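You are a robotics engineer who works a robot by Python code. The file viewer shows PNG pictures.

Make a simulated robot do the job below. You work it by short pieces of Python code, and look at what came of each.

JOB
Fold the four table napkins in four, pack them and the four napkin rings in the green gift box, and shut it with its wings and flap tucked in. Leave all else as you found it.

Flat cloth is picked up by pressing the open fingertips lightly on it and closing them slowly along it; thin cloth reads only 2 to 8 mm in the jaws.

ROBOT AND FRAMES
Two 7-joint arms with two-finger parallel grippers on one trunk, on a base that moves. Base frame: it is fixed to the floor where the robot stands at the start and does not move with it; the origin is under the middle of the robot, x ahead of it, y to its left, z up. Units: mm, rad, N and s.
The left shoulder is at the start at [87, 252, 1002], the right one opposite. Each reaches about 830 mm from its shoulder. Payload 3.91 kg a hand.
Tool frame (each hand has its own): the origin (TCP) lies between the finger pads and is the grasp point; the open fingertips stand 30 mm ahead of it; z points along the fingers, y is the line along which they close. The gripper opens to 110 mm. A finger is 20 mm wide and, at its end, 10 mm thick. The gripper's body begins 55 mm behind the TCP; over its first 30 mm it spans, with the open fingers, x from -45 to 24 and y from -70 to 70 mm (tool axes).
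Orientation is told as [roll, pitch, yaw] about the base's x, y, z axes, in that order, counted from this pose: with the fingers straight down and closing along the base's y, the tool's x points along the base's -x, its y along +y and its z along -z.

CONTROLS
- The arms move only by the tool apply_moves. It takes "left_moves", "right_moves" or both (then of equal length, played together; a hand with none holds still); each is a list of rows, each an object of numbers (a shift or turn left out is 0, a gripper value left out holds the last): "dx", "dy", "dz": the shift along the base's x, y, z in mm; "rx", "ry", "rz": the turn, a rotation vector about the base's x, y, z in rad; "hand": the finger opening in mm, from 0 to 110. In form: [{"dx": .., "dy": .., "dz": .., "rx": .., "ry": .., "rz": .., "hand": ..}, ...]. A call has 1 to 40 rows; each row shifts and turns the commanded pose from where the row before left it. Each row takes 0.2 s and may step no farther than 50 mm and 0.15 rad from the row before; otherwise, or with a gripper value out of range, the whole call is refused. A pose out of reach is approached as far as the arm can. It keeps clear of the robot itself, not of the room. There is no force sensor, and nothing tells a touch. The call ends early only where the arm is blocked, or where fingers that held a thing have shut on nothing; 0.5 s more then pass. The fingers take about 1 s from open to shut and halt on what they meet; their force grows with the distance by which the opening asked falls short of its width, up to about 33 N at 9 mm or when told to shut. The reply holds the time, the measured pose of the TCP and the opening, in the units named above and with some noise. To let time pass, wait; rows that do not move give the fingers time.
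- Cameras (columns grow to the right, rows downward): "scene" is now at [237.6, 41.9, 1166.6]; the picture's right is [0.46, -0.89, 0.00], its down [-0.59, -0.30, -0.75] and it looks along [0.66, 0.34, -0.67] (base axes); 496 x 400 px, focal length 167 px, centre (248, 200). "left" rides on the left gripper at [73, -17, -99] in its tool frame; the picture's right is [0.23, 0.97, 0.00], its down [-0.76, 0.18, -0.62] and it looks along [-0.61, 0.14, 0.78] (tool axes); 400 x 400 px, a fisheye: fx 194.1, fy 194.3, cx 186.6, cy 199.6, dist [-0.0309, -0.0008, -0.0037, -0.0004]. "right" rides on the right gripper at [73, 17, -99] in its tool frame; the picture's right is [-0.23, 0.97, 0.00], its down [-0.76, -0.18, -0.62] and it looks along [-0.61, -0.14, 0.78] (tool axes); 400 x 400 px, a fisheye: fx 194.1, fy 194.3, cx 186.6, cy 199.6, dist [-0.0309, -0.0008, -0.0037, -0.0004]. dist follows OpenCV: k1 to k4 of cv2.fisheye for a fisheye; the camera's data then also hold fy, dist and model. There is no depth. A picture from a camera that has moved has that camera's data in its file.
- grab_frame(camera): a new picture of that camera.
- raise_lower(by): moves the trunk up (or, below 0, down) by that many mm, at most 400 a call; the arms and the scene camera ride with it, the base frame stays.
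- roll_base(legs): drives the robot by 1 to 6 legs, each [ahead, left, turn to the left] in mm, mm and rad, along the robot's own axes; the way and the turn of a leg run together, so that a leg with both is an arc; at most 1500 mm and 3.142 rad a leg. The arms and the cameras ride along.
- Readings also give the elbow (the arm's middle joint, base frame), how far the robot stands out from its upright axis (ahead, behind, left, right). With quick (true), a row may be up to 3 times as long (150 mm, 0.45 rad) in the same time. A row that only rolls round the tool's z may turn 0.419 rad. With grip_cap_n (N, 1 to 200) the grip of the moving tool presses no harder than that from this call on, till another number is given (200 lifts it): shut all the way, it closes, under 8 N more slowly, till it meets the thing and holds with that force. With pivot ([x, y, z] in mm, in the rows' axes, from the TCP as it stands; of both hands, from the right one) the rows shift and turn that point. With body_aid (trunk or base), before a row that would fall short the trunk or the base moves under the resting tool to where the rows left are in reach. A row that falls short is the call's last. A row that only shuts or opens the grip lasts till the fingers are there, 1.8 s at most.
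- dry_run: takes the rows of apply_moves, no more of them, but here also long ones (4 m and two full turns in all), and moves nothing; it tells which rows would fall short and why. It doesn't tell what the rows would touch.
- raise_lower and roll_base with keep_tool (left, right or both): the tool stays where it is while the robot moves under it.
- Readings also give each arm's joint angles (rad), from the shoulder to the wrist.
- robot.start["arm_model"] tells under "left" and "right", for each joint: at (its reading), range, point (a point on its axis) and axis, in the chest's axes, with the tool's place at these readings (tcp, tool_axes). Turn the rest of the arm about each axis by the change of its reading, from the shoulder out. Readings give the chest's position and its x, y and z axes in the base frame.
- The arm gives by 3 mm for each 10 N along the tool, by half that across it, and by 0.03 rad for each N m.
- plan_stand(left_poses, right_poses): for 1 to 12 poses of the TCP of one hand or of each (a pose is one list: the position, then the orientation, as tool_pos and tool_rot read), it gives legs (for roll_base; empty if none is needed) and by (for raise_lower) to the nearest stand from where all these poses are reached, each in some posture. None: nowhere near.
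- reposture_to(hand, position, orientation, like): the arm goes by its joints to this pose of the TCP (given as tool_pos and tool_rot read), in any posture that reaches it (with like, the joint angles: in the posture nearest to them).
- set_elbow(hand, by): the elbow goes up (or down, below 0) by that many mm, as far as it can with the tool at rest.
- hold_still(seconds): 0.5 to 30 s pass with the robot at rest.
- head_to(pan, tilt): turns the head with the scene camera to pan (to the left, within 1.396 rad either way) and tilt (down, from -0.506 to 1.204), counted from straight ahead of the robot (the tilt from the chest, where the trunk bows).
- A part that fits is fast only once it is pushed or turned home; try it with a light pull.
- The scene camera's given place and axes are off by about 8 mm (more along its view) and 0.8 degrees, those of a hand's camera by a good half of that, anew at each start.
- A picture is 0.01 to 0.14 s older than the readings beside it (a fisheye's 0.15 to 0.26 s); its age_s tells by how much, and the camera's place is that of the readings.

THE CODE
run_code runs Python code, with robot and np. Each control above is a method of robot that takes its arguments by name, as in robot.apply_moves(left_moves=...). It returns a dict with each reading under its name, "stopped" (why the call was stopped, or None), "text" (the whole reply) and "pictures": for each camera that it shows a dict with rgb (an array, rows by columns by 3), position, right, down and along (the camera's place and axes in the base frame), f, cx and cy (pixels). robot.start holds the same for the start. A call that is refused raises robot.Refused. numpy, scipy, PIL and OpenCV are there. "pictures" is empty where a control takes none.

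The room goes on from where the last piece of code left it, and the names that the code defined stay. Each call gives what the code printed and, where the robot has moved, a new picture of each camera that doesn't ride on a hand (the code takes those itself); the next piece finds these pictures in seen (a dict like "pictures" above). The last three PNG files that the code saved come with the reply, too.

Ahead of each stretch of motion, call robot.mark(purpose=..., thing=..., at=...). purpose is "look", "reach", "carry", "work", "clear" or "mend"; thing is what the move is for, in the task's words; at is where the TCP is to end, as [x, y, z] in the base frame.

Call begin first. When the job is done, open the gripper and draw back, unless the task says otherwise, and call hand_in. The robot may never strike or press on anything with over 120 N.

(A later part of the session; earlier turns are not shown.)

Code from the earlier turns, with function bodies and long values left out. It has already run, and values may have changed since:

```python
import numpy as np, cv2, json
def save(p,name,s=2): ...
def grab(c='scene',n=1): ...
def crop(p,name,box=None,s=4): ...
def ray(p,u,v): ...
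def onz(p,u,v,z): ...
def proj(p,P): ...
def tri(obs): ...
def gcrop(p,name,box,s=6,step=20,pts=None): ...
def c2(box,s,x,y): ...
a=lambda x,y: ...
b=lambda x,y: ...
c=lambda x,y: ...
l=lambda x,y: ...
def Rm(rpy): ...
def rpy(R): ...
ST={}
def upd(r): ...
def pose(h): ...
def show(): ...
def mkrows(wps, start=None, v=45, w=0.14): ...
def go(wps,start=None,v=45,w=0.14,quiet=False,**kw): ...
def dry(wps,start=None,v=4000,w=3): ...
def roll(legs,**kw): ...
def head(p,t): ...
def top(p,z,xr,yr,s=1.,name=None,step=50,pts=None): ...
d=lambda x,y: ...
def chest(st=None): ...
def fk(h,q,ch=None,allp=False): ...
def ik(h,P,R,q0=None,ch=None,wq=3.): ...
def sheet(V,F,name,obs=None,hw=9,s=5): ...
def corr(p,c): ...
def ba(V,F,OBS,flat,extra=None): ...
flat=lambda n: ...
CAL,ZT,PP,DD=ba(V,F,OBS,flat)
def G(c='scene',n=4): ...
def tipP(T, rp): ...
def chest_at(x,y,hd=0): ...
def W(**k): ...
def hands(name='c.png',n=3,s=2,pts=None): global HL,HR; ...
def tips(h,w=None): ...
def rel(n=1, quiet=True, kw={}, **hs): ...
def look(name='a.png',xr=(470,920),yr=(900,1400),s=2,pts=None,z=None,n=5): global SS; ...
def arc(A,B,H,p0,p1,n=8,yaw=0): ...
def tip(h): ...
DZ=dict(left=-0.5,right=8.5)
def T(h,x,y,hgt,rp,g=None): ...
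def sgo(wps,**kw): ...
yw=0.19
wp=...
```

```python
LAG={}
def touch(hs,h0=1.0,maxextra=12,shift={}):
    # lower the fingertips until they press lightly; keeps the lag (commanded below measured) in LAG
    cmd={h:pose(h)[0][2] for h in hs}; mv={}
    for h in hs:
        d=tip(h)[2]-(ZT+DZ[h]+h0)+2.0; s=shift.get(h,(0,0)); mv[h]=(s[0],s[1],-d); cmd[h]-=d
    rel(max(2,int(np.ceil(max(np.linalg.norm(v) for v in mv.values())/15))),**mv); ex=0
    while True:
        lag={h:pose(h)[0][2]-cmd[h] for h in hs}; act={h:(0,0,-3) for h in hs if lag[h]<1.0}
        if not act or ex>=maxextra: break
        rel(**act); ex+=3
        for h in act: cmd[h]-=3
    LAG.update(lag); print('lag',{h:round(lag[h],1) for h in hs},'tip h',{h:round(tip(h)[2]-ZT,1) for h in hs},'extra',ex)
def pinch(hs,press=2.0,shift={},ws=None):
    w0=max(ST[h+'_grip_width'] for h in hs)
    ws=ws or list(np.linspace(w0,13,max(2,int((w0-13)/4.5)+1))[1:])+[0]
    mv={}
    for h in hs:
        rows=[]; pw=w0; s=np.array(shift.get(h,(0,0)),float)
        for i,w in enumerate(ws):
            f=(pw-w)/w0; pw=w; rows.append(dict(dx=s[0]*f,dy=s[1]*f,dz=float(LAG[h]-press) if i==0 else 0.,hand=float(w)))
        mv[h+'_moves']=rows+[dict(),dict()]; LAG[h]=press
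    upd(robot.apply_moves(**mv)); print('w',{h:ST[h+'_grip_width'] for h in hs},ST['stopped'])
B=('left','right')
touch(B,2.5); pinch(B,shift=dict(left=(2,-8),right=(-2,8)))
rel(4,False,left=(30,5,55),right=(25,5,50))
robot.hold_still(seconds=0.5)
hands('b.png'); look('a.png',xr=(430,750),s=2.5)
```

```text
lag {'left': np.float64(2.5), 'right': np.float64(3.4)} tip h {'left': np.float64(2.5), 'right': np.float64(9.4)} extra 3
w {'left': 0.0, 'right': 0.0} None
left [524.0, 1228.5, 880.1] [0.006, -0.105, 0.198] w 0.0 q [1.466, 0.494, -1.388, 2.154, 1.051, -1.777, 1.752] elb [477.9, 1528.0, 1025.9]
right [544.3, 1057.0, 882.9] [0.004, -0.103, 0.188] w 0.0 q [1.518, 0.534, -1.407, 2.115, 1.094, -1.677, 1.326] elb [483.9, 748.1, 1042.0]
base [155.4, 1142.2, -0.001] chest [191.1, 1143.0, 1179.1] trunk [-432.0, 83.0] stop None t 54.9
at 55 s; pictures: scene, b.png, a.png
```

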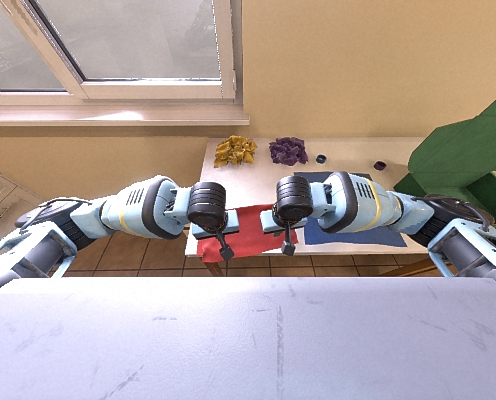

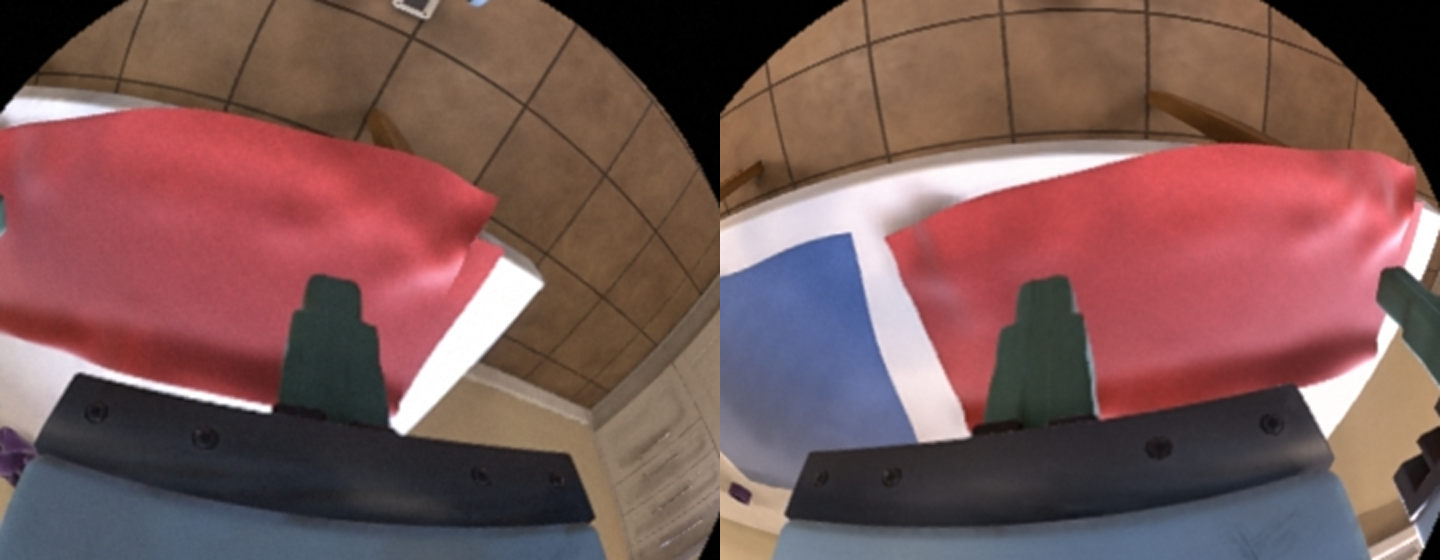

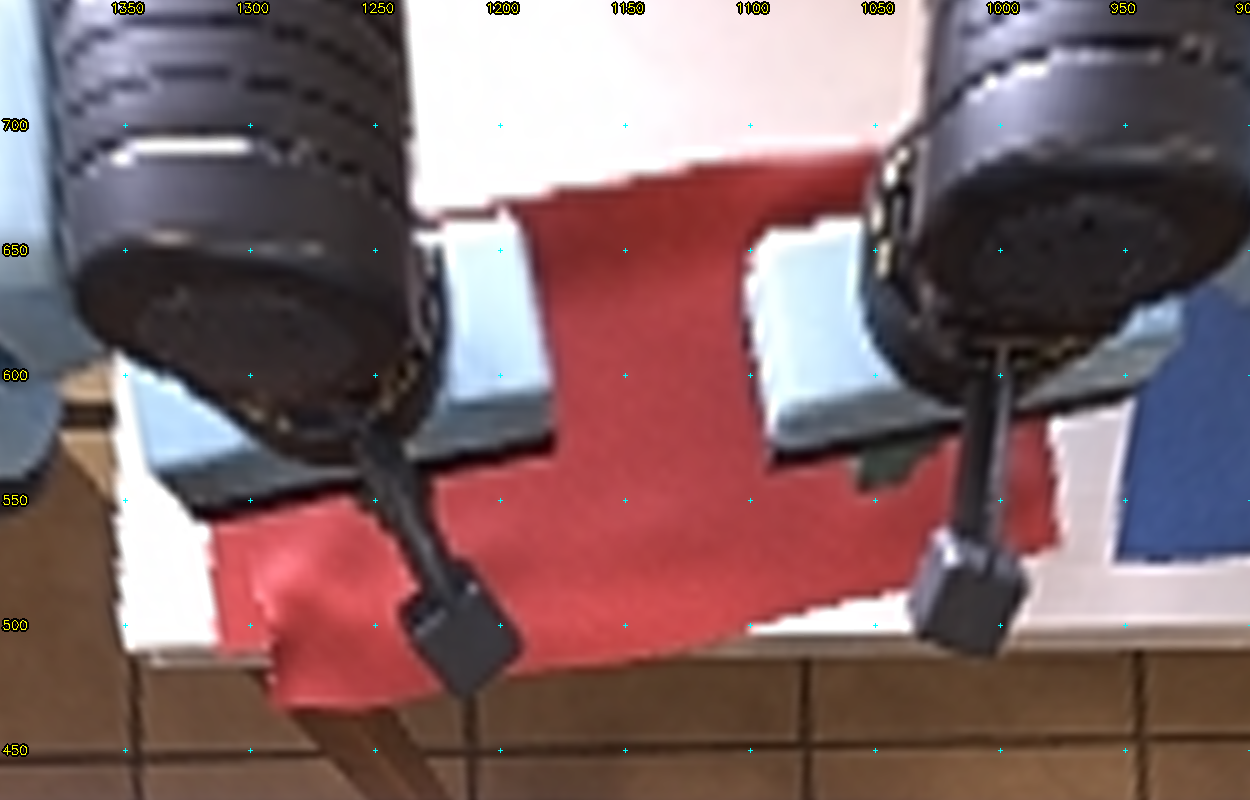

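```python
DZ['right']=7.0
wp=[W(left=T('left',497,1235,14,[0,0,yw],50),right=T('right',530,1035,14,[0,0,yw],50))]
sgo(wp,v=25)
touch(B,2.0); hands('a.png')
pinch(B,press=3,shift=dict(left=(3,-15),right=(-3,15)))
robot.hold_still(seconds=0.5)
hands('b.png')
```

```text
left [496.9, 1235.0, 838.1] [-0.003, 0.005, 0.185] w 49.8 q [1.367, 0.536, -1.412, 2.143, 1.045, -1.7, 1.71] elb [457.9, 1541.1, 1001.8]
right [529.4, 1035.2, 845.4] [-0.002, 0.002, 0.19] w 50.5 q [1.452, 0.585, -1.433, 2.082, 1.115, -1.642, 1.265] elb [468.0, 733.3, 1027.0]
base [155.4, 1142.2, -0.001] chest [191.0, 1143.0, 1179.2] trunk [-432.0, 83.0] stop None t 56.4
lag {'left': np.float64(3.1), 'right': np.float64(2.2)} tip h {'left': np.float64(2.6), 'right': np.float64(9.2)} extra 0
w {'left': 1.9, 'right': 2.3} None
at 60 s; pictures: scene, a.png, b.png
```

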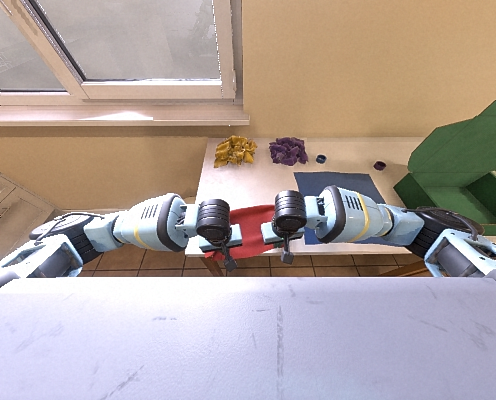

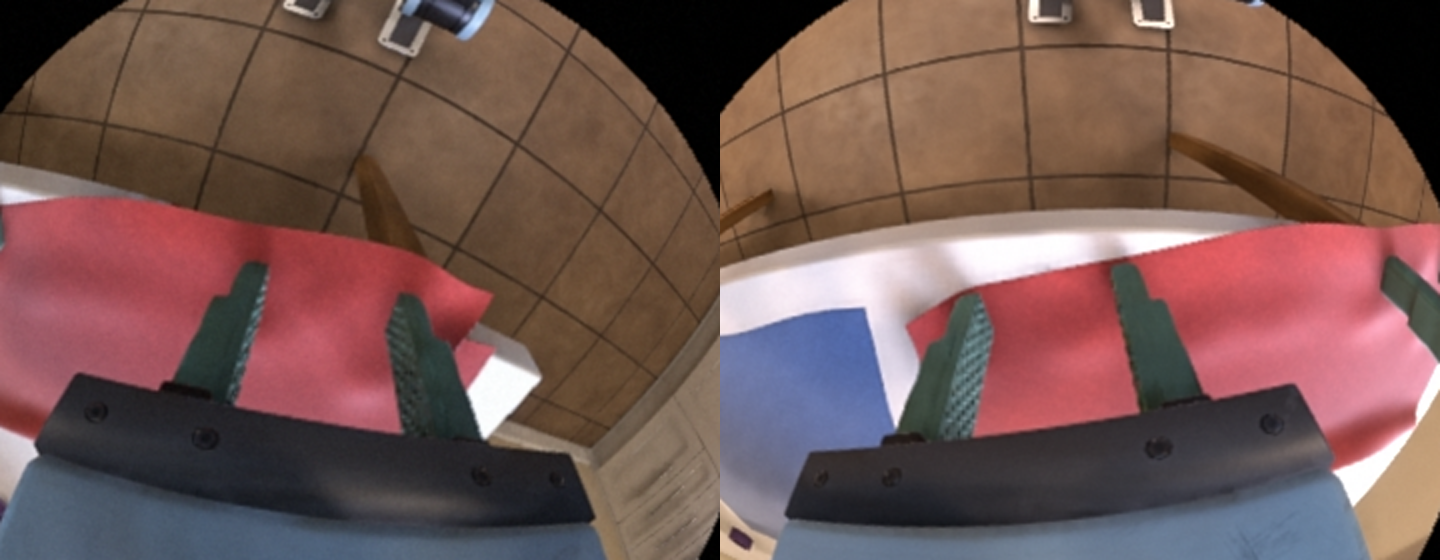

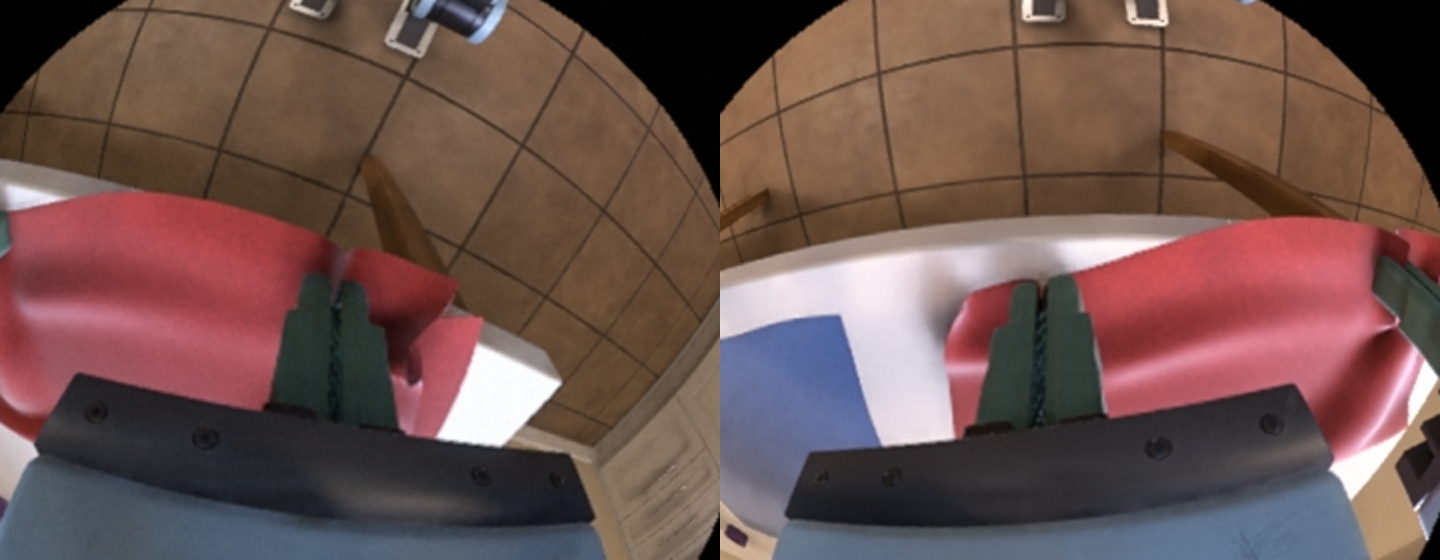

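```python
rel(4,False,left=(50,10,75),right=(45,10,70))
robot.hold_still(seconds=0.5)
hands('b.png'); look('a.png',xr=(430,780),s=2.5)
```

```text
left [550.1, 1229.7, 900.7] [-0.002, 0.002, 0.185] w 1.9 q [1.503, 0.489, -1.3, 2.035, 1.21, -1.778, 1.632] elb [485.1, 1527.1, 1037.0]
right [570.7, 1060.4, 902.2] [0.0, -0.002, 0.194] w 2.3 q [1.576, 0.485, -1.356, 1.967, 1.248, -1.721, 1.227] elb [497.0, 763.0, 1056.0]
base [155.4, 1142.2, -0.001] chest [191.4, 1142.9, 1178.4] trunk [-432.0, 83.0] stop None t 61.5
at 62 s; pictures: scene, b.png, a.png
```

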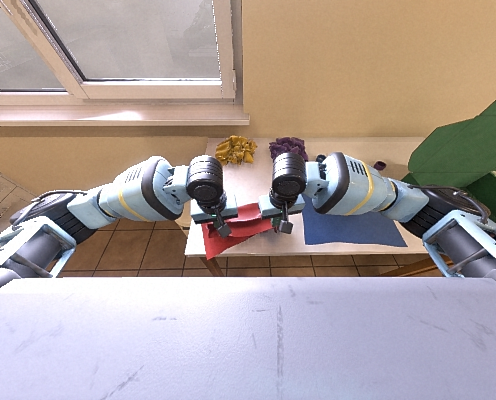

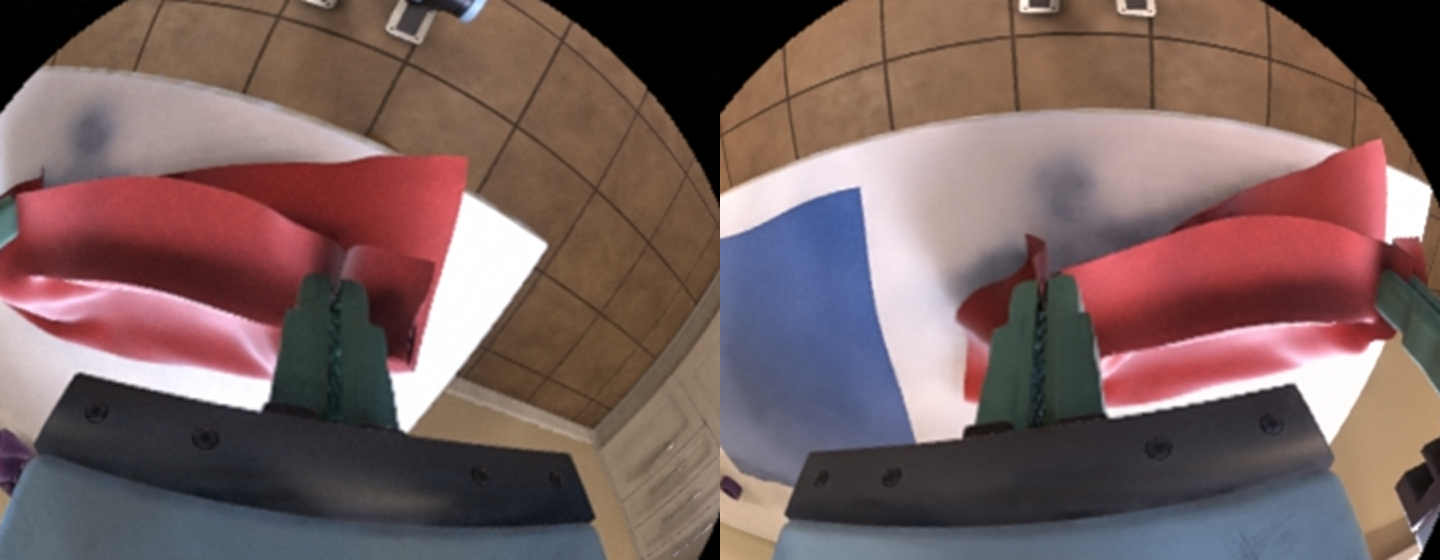

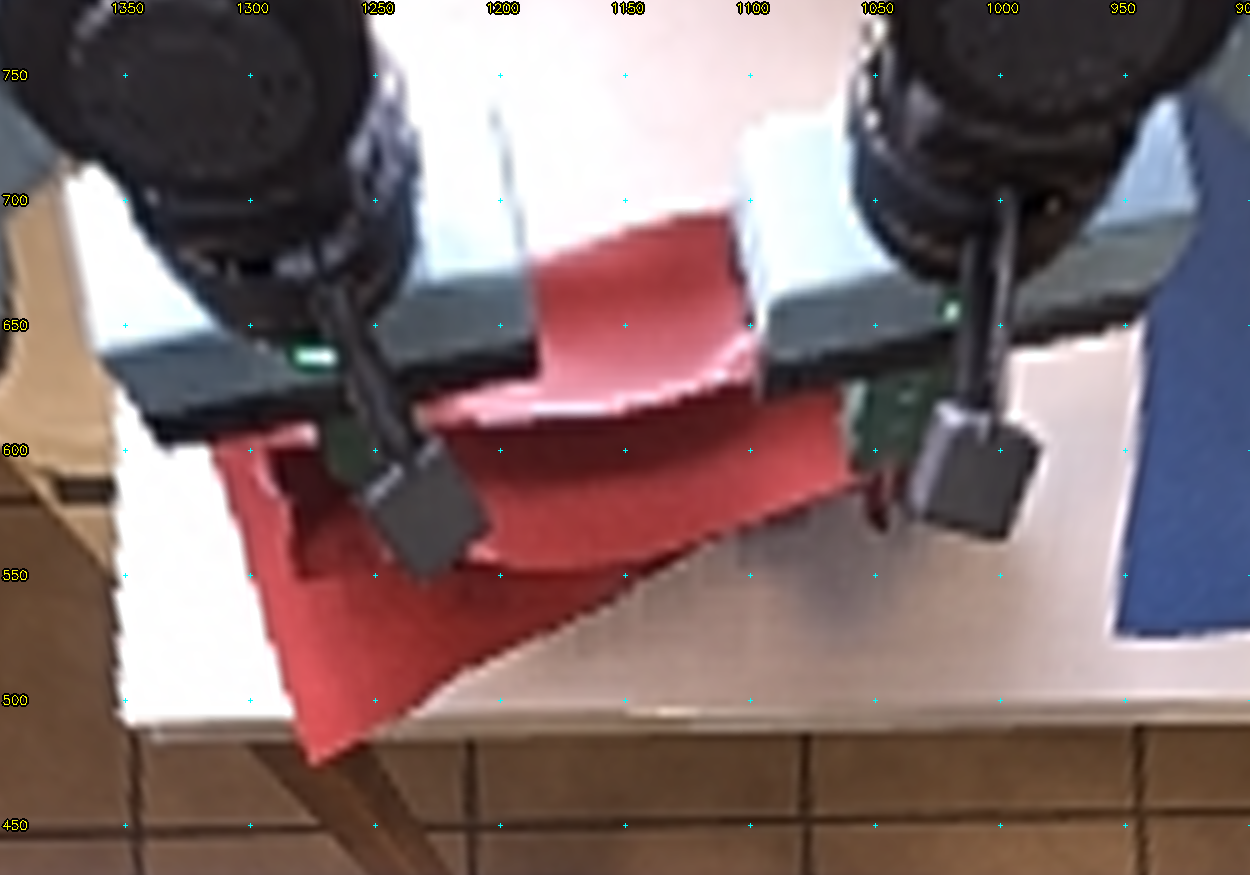

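```python
yw=0.45
wp=[W(left=T('left',545,1204,30,[0,0,yw]),right=T('right',603,1042,22,[0,0,yw]))]
sgo(wp,v=15)
robot.hold_still(seconds=0.5)
hands('b.png'); look('a.png',xr=(430,780),s=2.5)
```

```text
left [545.1, 1203.8, 854.5] [0.002, 0.0, 0.454] w 1.9 q [1.407, 0.41, -1.339, 1.958, 1.08, -1.747, 1.892] elb [479.0, 1501.9, 1004.9]
right [603.6, 1041.3, 853.6] [-0.005, 0.004, 0.447] w 2.3 q [1.541, 0.51, -1.417, 1.824, 1.187, -1.606, 0.836] elb [489.9, 755.9, 1046.0]
base [155.4, 1142.2, -0.001] chest [191.4, 1142.9, 1178.4] trunk [-432.0, 83.0] stop None t 63.6
at 64 s; pictures: scene, b.png, a.png
```

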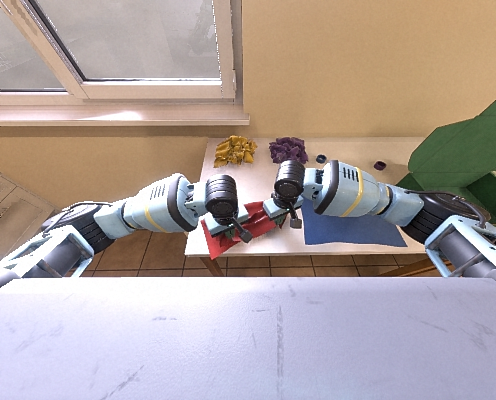

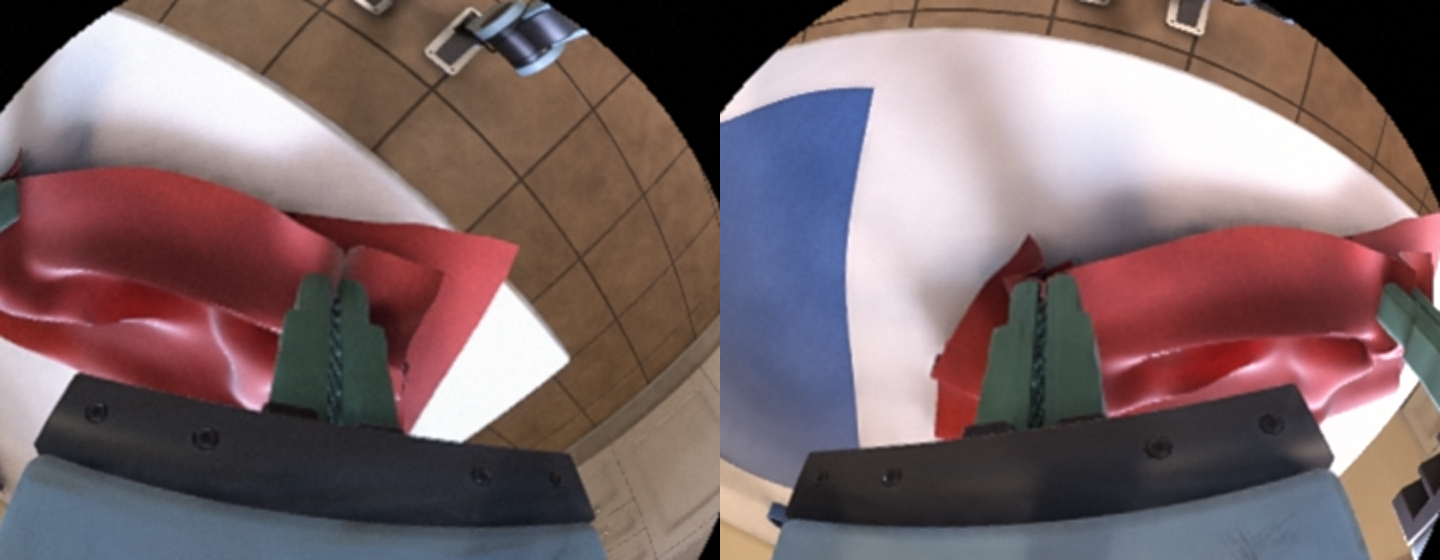

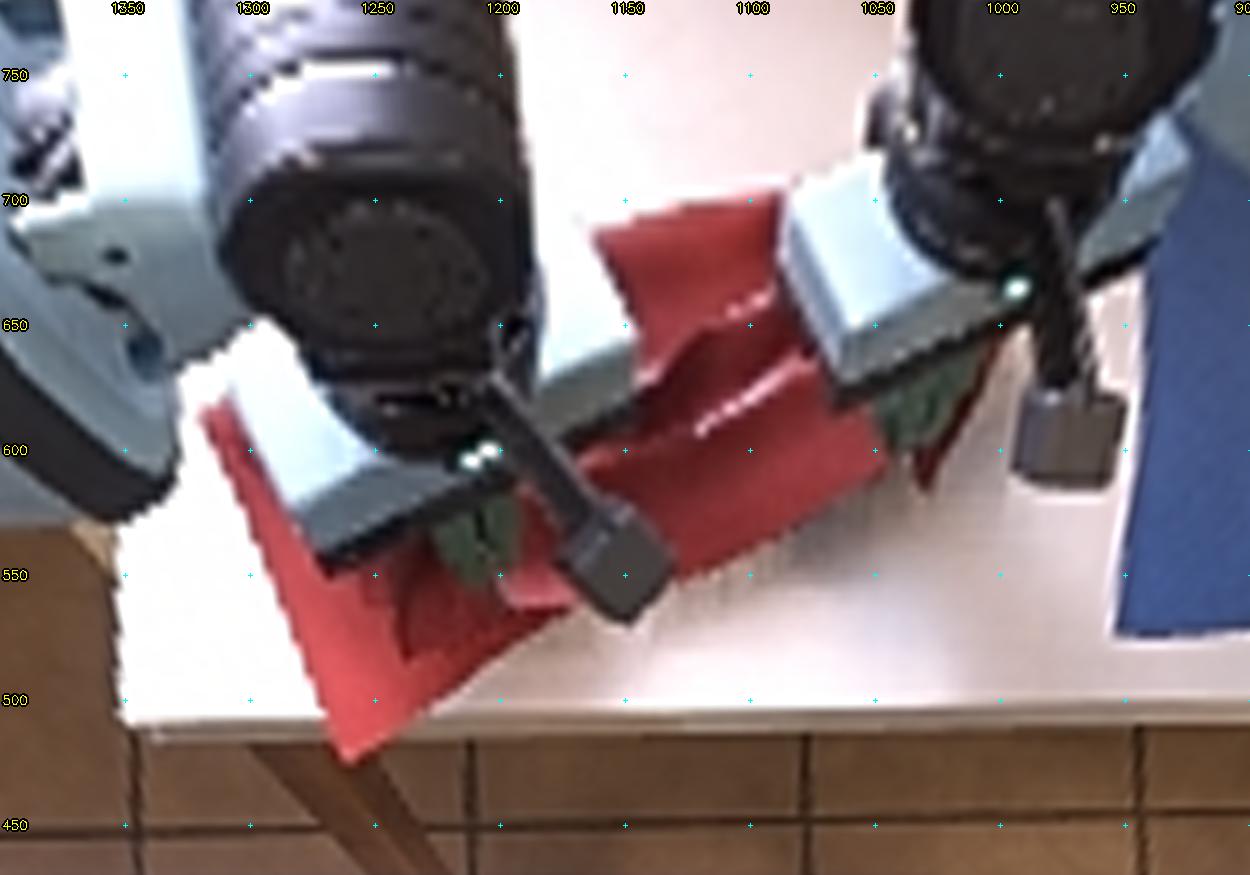

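```python
sgo([W(left=T('left',538,1207,7,[0,0,yw]))],v=12,quiet=True)
rel(3,left=(0,0,0,0,0,0,48))
touch(['left'],3.0); hands('a.png')
pinch(['left'],press=3,shift=dict(left=(5,-10)))
robot.hold_still(seconds=0.5); hands('b.png'); show()
```

```text
lag {'left': np.float64(1.7)} tip h {'left': np.float64(2.2)} extra 0
w {'left': 1.9} None
left [543.3, 1197.8, 827.2] [0.002, 0.003, 0.442] w 1.9 q [1.377, 0.396, -1.381, 1.909, 1.035, -1.691, 1.866] elb [474.1, 1497.0, 995.8]
right [603.2, 1041.6, 853.6] [-0.005, 0.002, 0.445] w 2.3 q [1.541, 0.51, -1.419, 1.822, 1.187, -1.604, 0.838] elb [488.9, 756.0, 1045.9]
base [155.4, 1142.2, -0.001] chest [190.9, 1143.1, 1178.9] trunk [-432.0, 83.0] stop None t 74.3
at 75 s; pictures: scene, a.png, b.png
```

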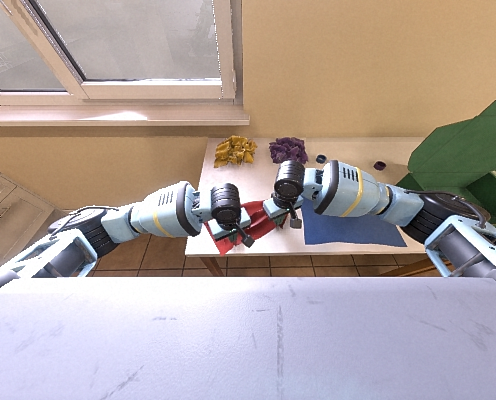

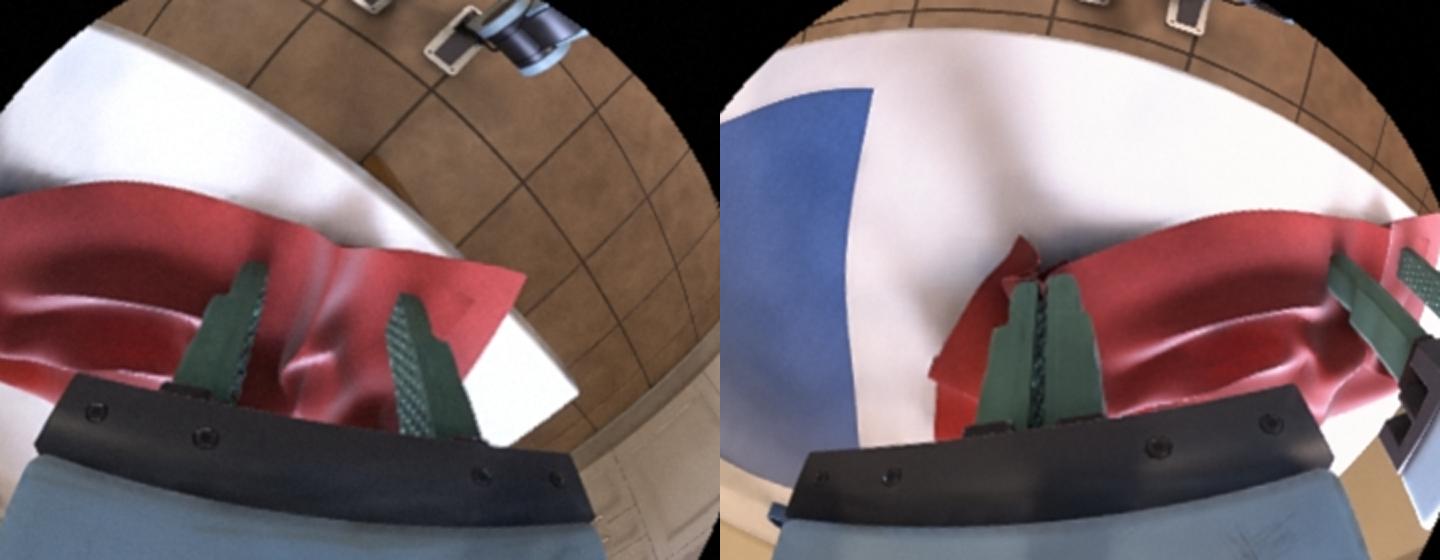

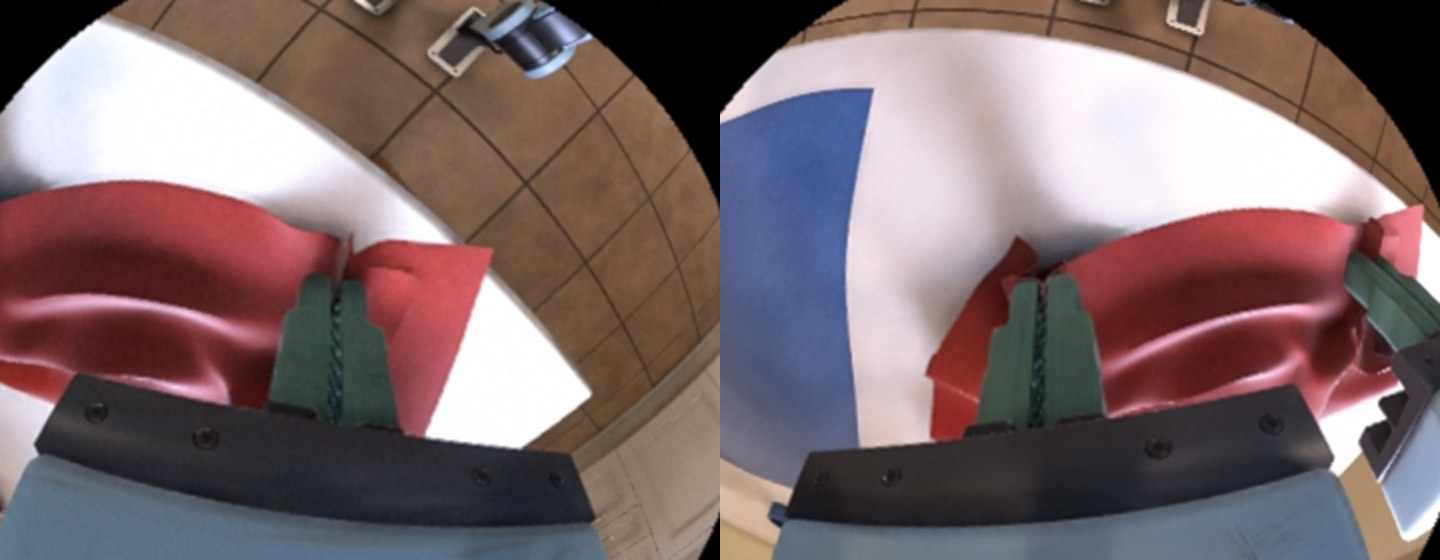

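```python
sgo([W(left=T('left',570,1210,60,[0,0,yw]),right=T('right',628,1052,60,[0,0,yw]))],v=20)
robot.hold_still(seconds=0.5); hands('b.png'); look('a.png',xr=(430,780),s=2.5)
```

```text
left [569.9, 1210.3, 882.3] [-0.001, -0.004, 0.45] w 1.9 q [1.473, 0.417, -1.304, 1.918, 1.148, -1.761, 1.843] elb [489.0, 1505.0, 1026.1]
right [627.9, 1052.9, 891.8] [-0.003, 0.004, 0.454] w 2.3 q [1.609, 0.457, -1.372, 1.747, 1.251, -1.662, 0.794] elb [504.0, 772.1, 1065.0]
base [155.4, 1142.2, -0.001] chest [191.2, 1142.9, 1179.0] trunk [-432.0, 83.0] stop None t 76.1
at 77 s; pictures: scene, b.png, a.png
```

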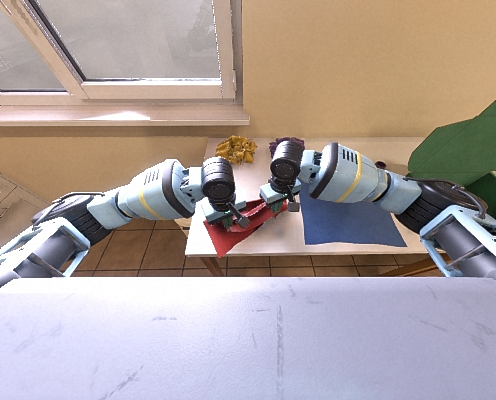

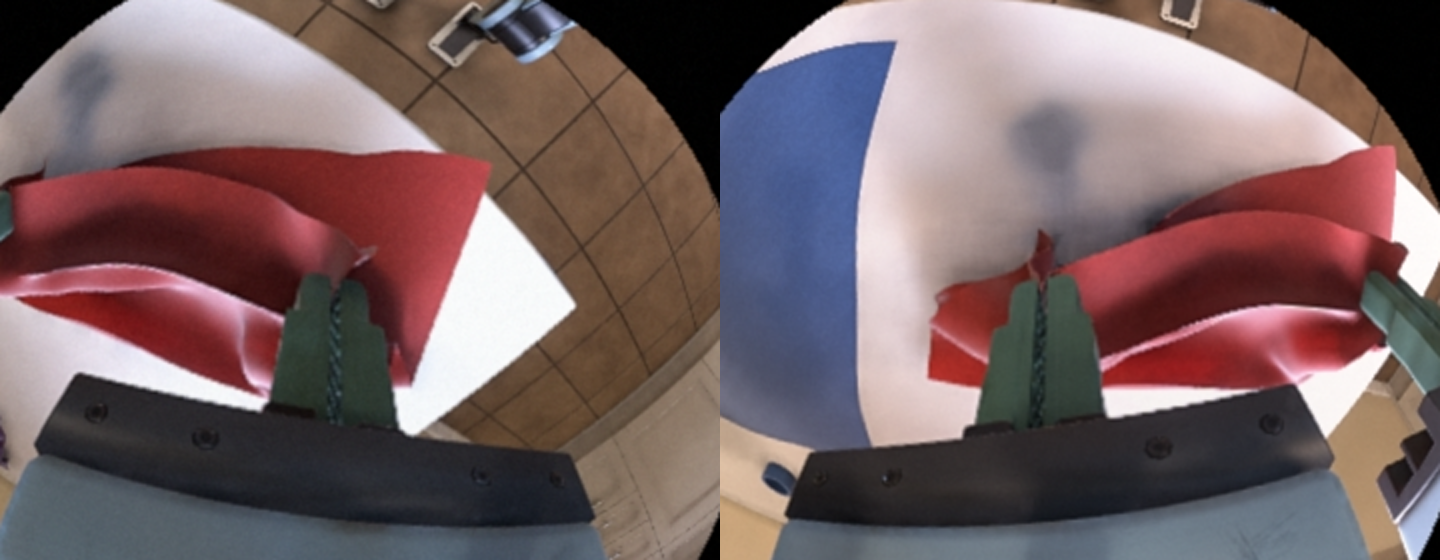

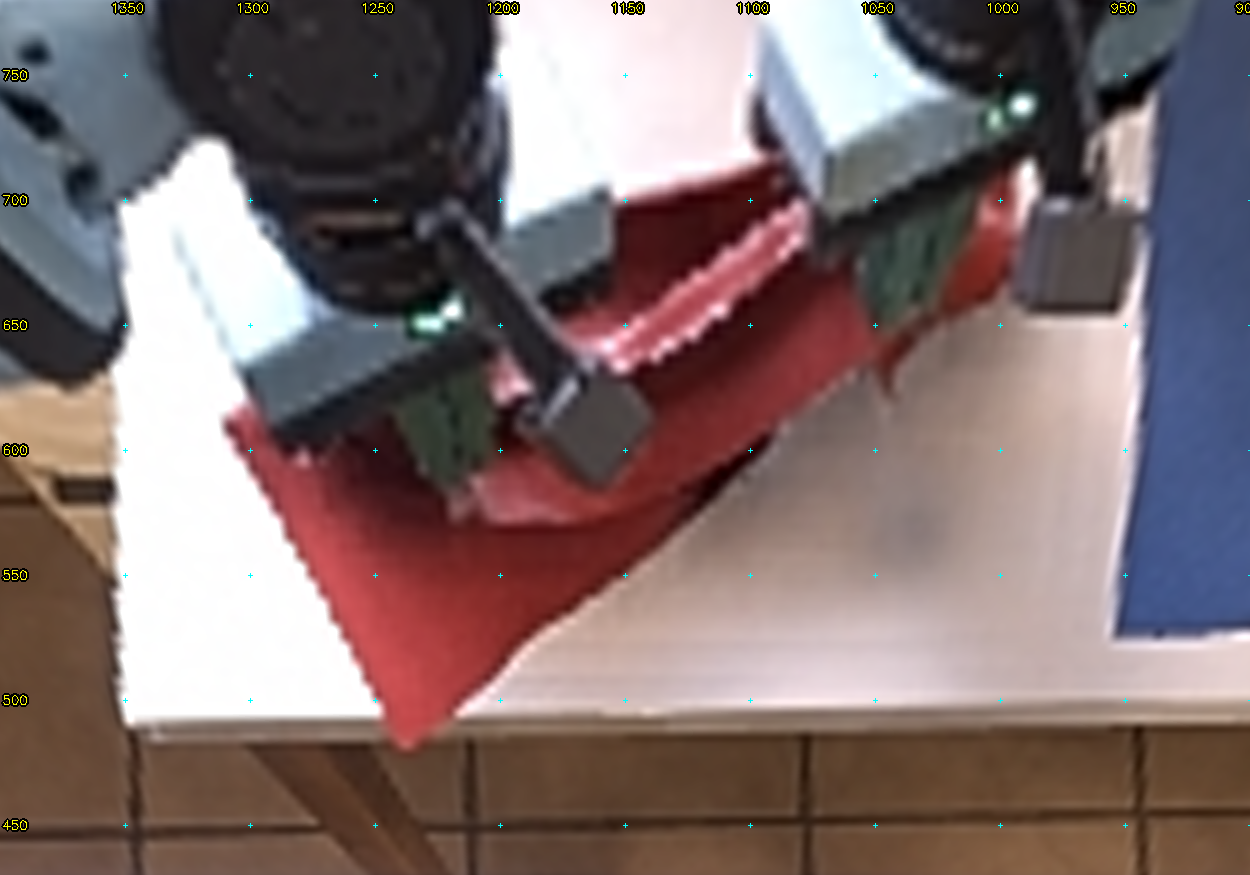

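```python
hands('b.png',n=8)
gcrop(HR,'a.png',(100,90,300,240),6,0); gcrop(HL,'c.png',(0,70,280,240),5,0)
```

```text
at 77 s; pictures: b.png, a.png, c.png
```

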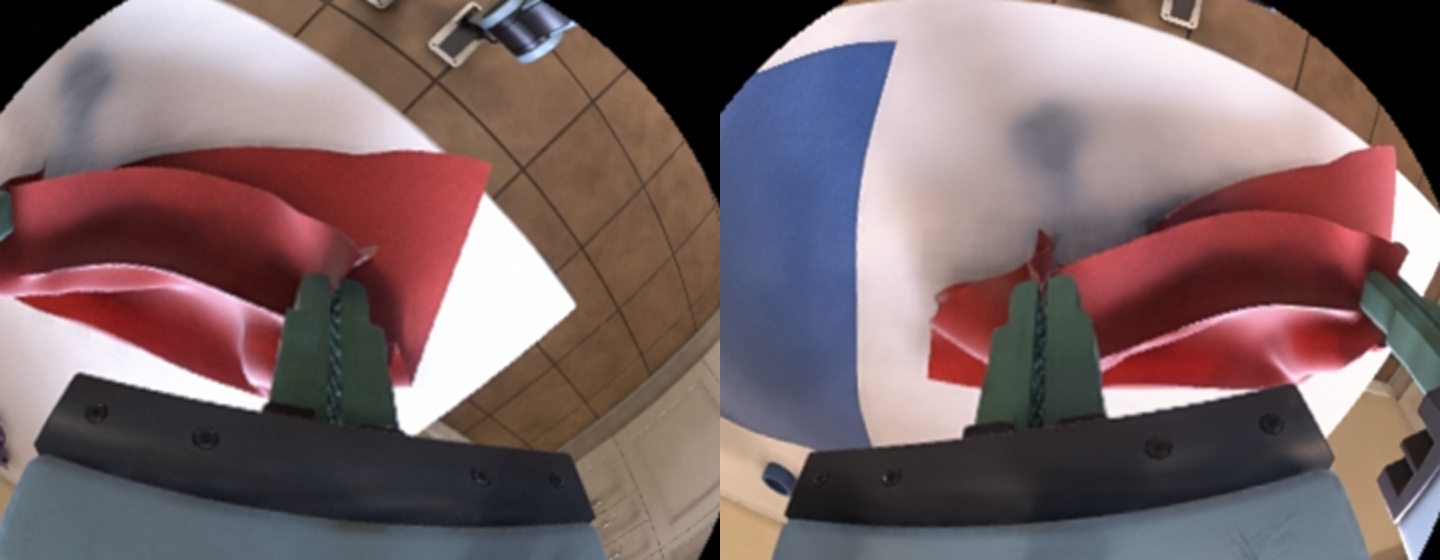

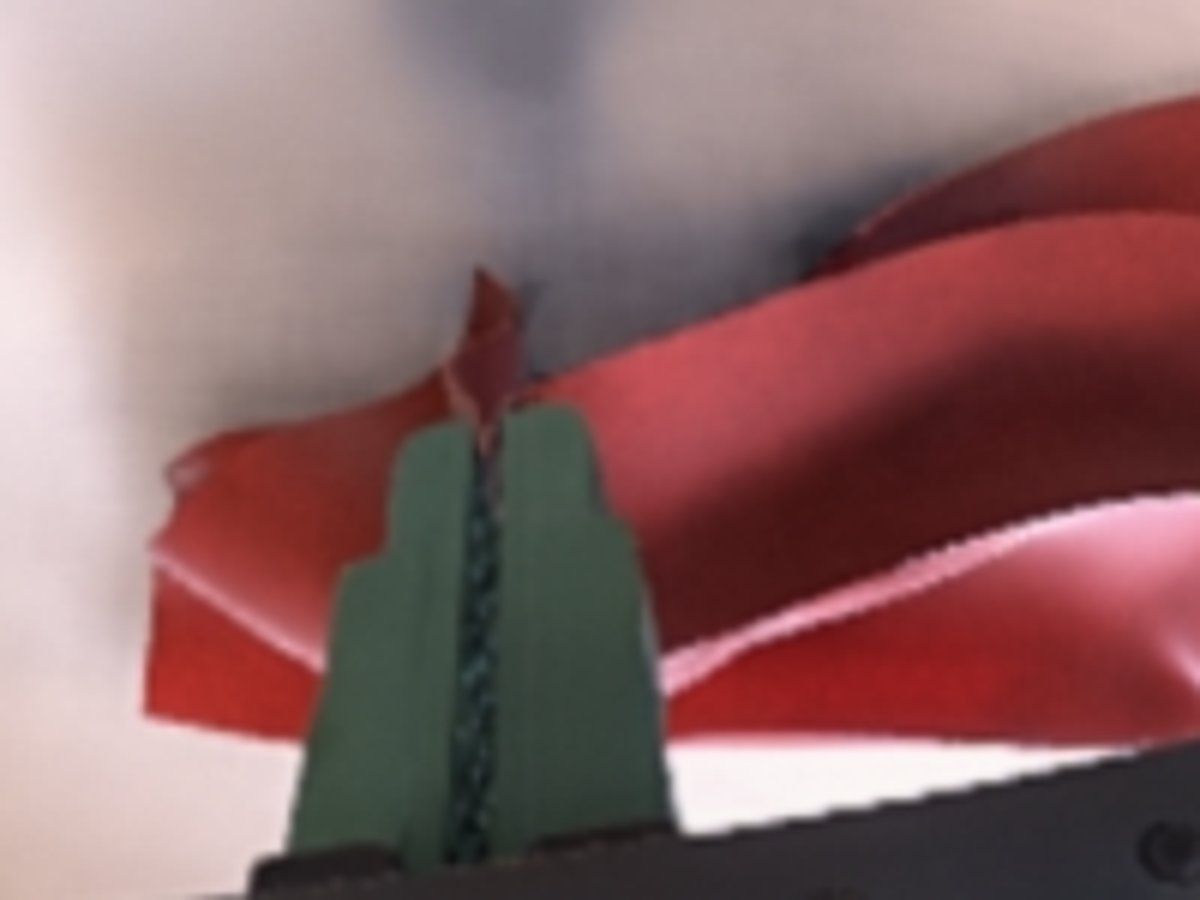

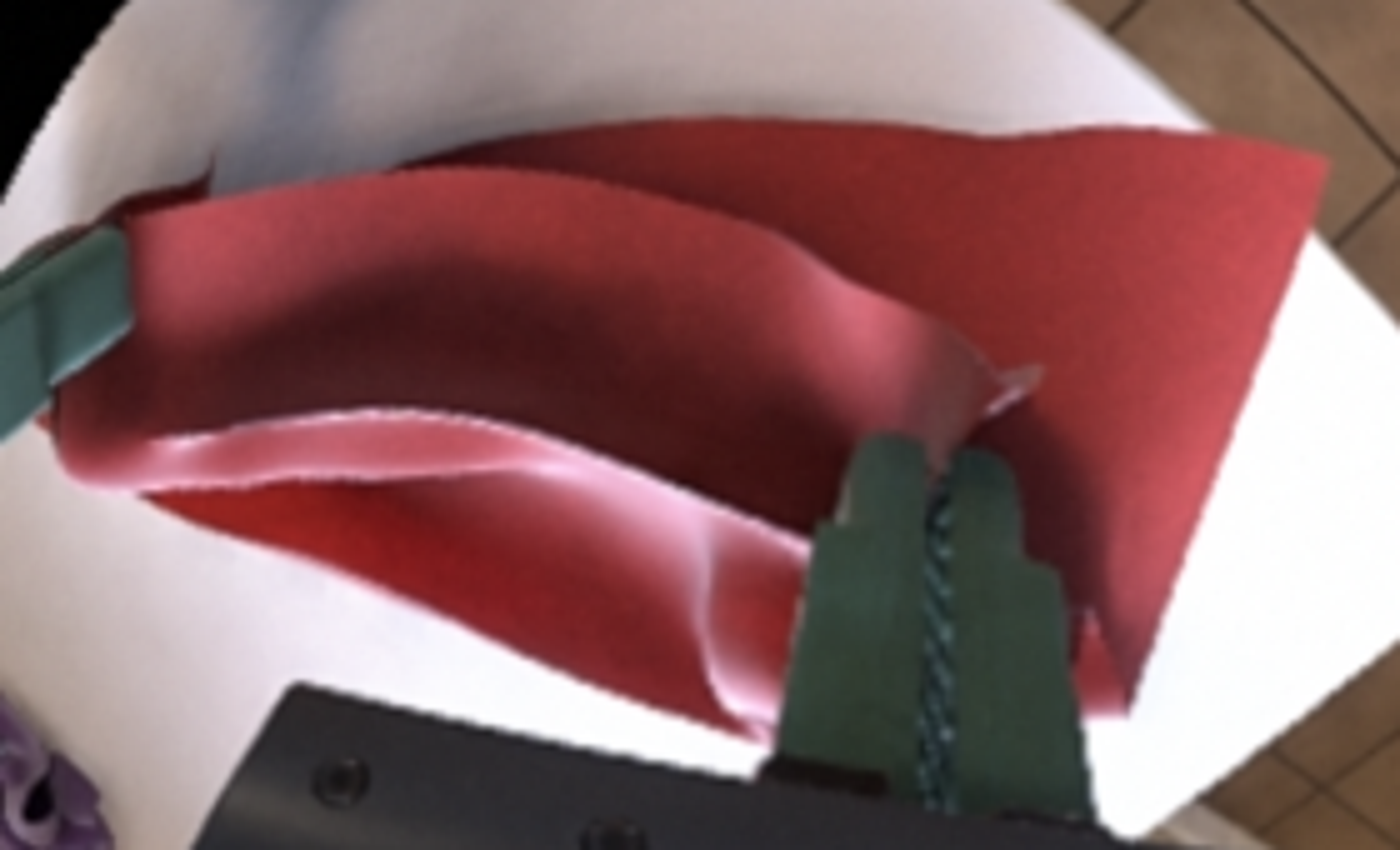

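```python
yw=0.55
sgo([W(left=T('left',540,1198,10,[0,0,yw]),right=T('right',632,1050,25,[0,0,yw]))],v=20,quiet=True)
rel(2,left=(0,0,0,0,0,0,55))
sgo([W(left=T('left',540,1215,35,[0,0,yw])),W(left=T('left',535,1270,60,[0,0,yw]),right=T('right',685,1025,20,[0,0,yw]))],v=20)
robot.hold_still(seconds=0.5); hands('b.png'); look('a.png',xr=(430,830),s=2.2)
```

```text
left [535.6, 1270.4, 885.2] [-0.007, -0.004, 0.553] w 55.5 q [1.415, 0.618, -1.265, 2.136, 1.159, -1.766, 1.955] elb [456.1, 1565.9, 1025.9]
right [684.8, 1024.8, 852.2] [0.0, -0.006, 0.553] w 2.3 q [1.6, 0.449, -1.407, 1.504, 1.232, -1.539, 0.483] elb [504.0, 775.0, 1060.9]
base [155.4, 1142.2, -0.001] chest [191.3, 1142.8, 1178.8] trunk [-432.0, 83.0] stop None t 80.6
at 81 s; pictures: scene, b.png, a.png
```

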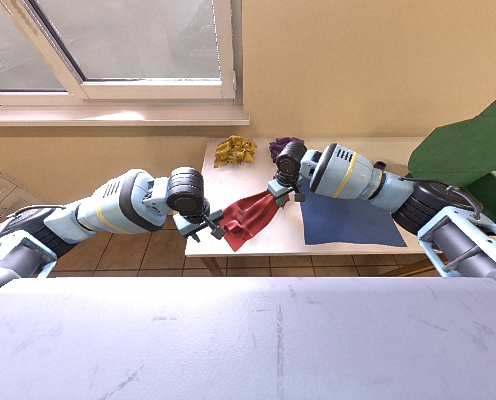

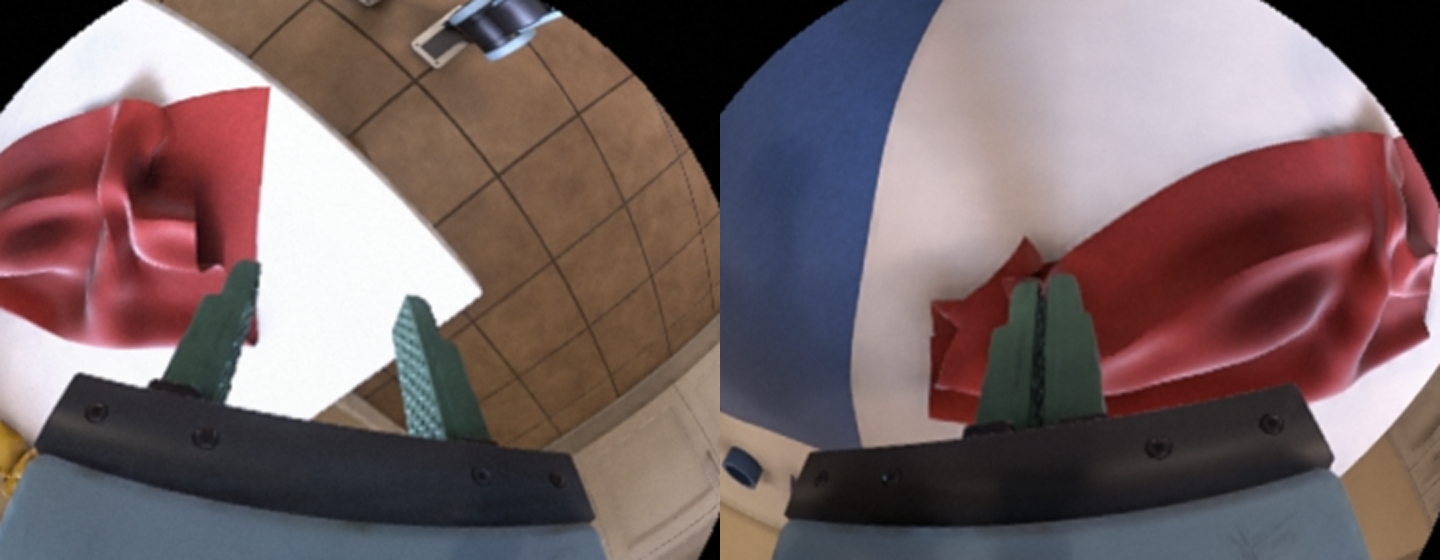

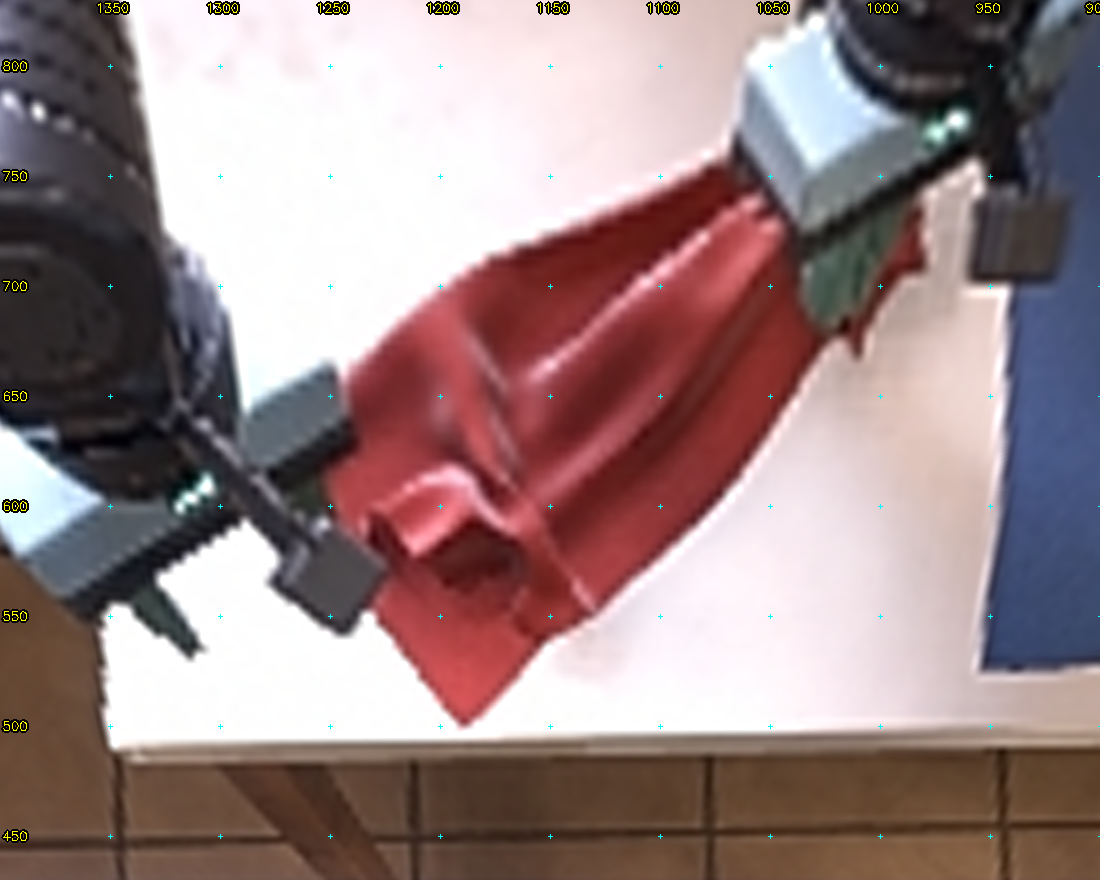

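```python
robot.mark(purpose='mend',thing='red napkin, near corners',at=[525,1180,826])
rel(2,right=(0,0,-8,0,0,0,50))
yw=0.7
sgo([W(left=T('left',530,1220,45,[0,0,.6],48),right=T('right',690,1015,50,[0,0,.55])),W(left=T('left',522,1178,16,[0,0,yw]),right=T('right',715,985,80,[0,0,.3]))],v=25)
robot.hold_still(seconds=0.5); hands('b.png'); gcrop(HR,'c.png',(100,60,340,240),5,0)
```

```text
left [521.5, 1178.1, 840.0] [-0.002, 0.005, 0.696] w 47.5 q [1.354, 0.344, -1.361, 1.963, 1.021, -1.756, 2.194] elb [473.9, 1481.1, 987.8]
right [715.3, 984.6, 912.6] [0.005, 0.002, 0.3] w 50.2 q [1.676, 0.499, -1.311, 1.454, 1.3, -1.646, 0.614] elb [506.0, 758.1, 1087.0]
base [155.4, 1142.2, -0.001] chest [191.3, 1142.9, 1178.7] trunk [-432.0, 83.0] stop None t 83.9
at 84 s; pictures: scene, b.png, c.png
```

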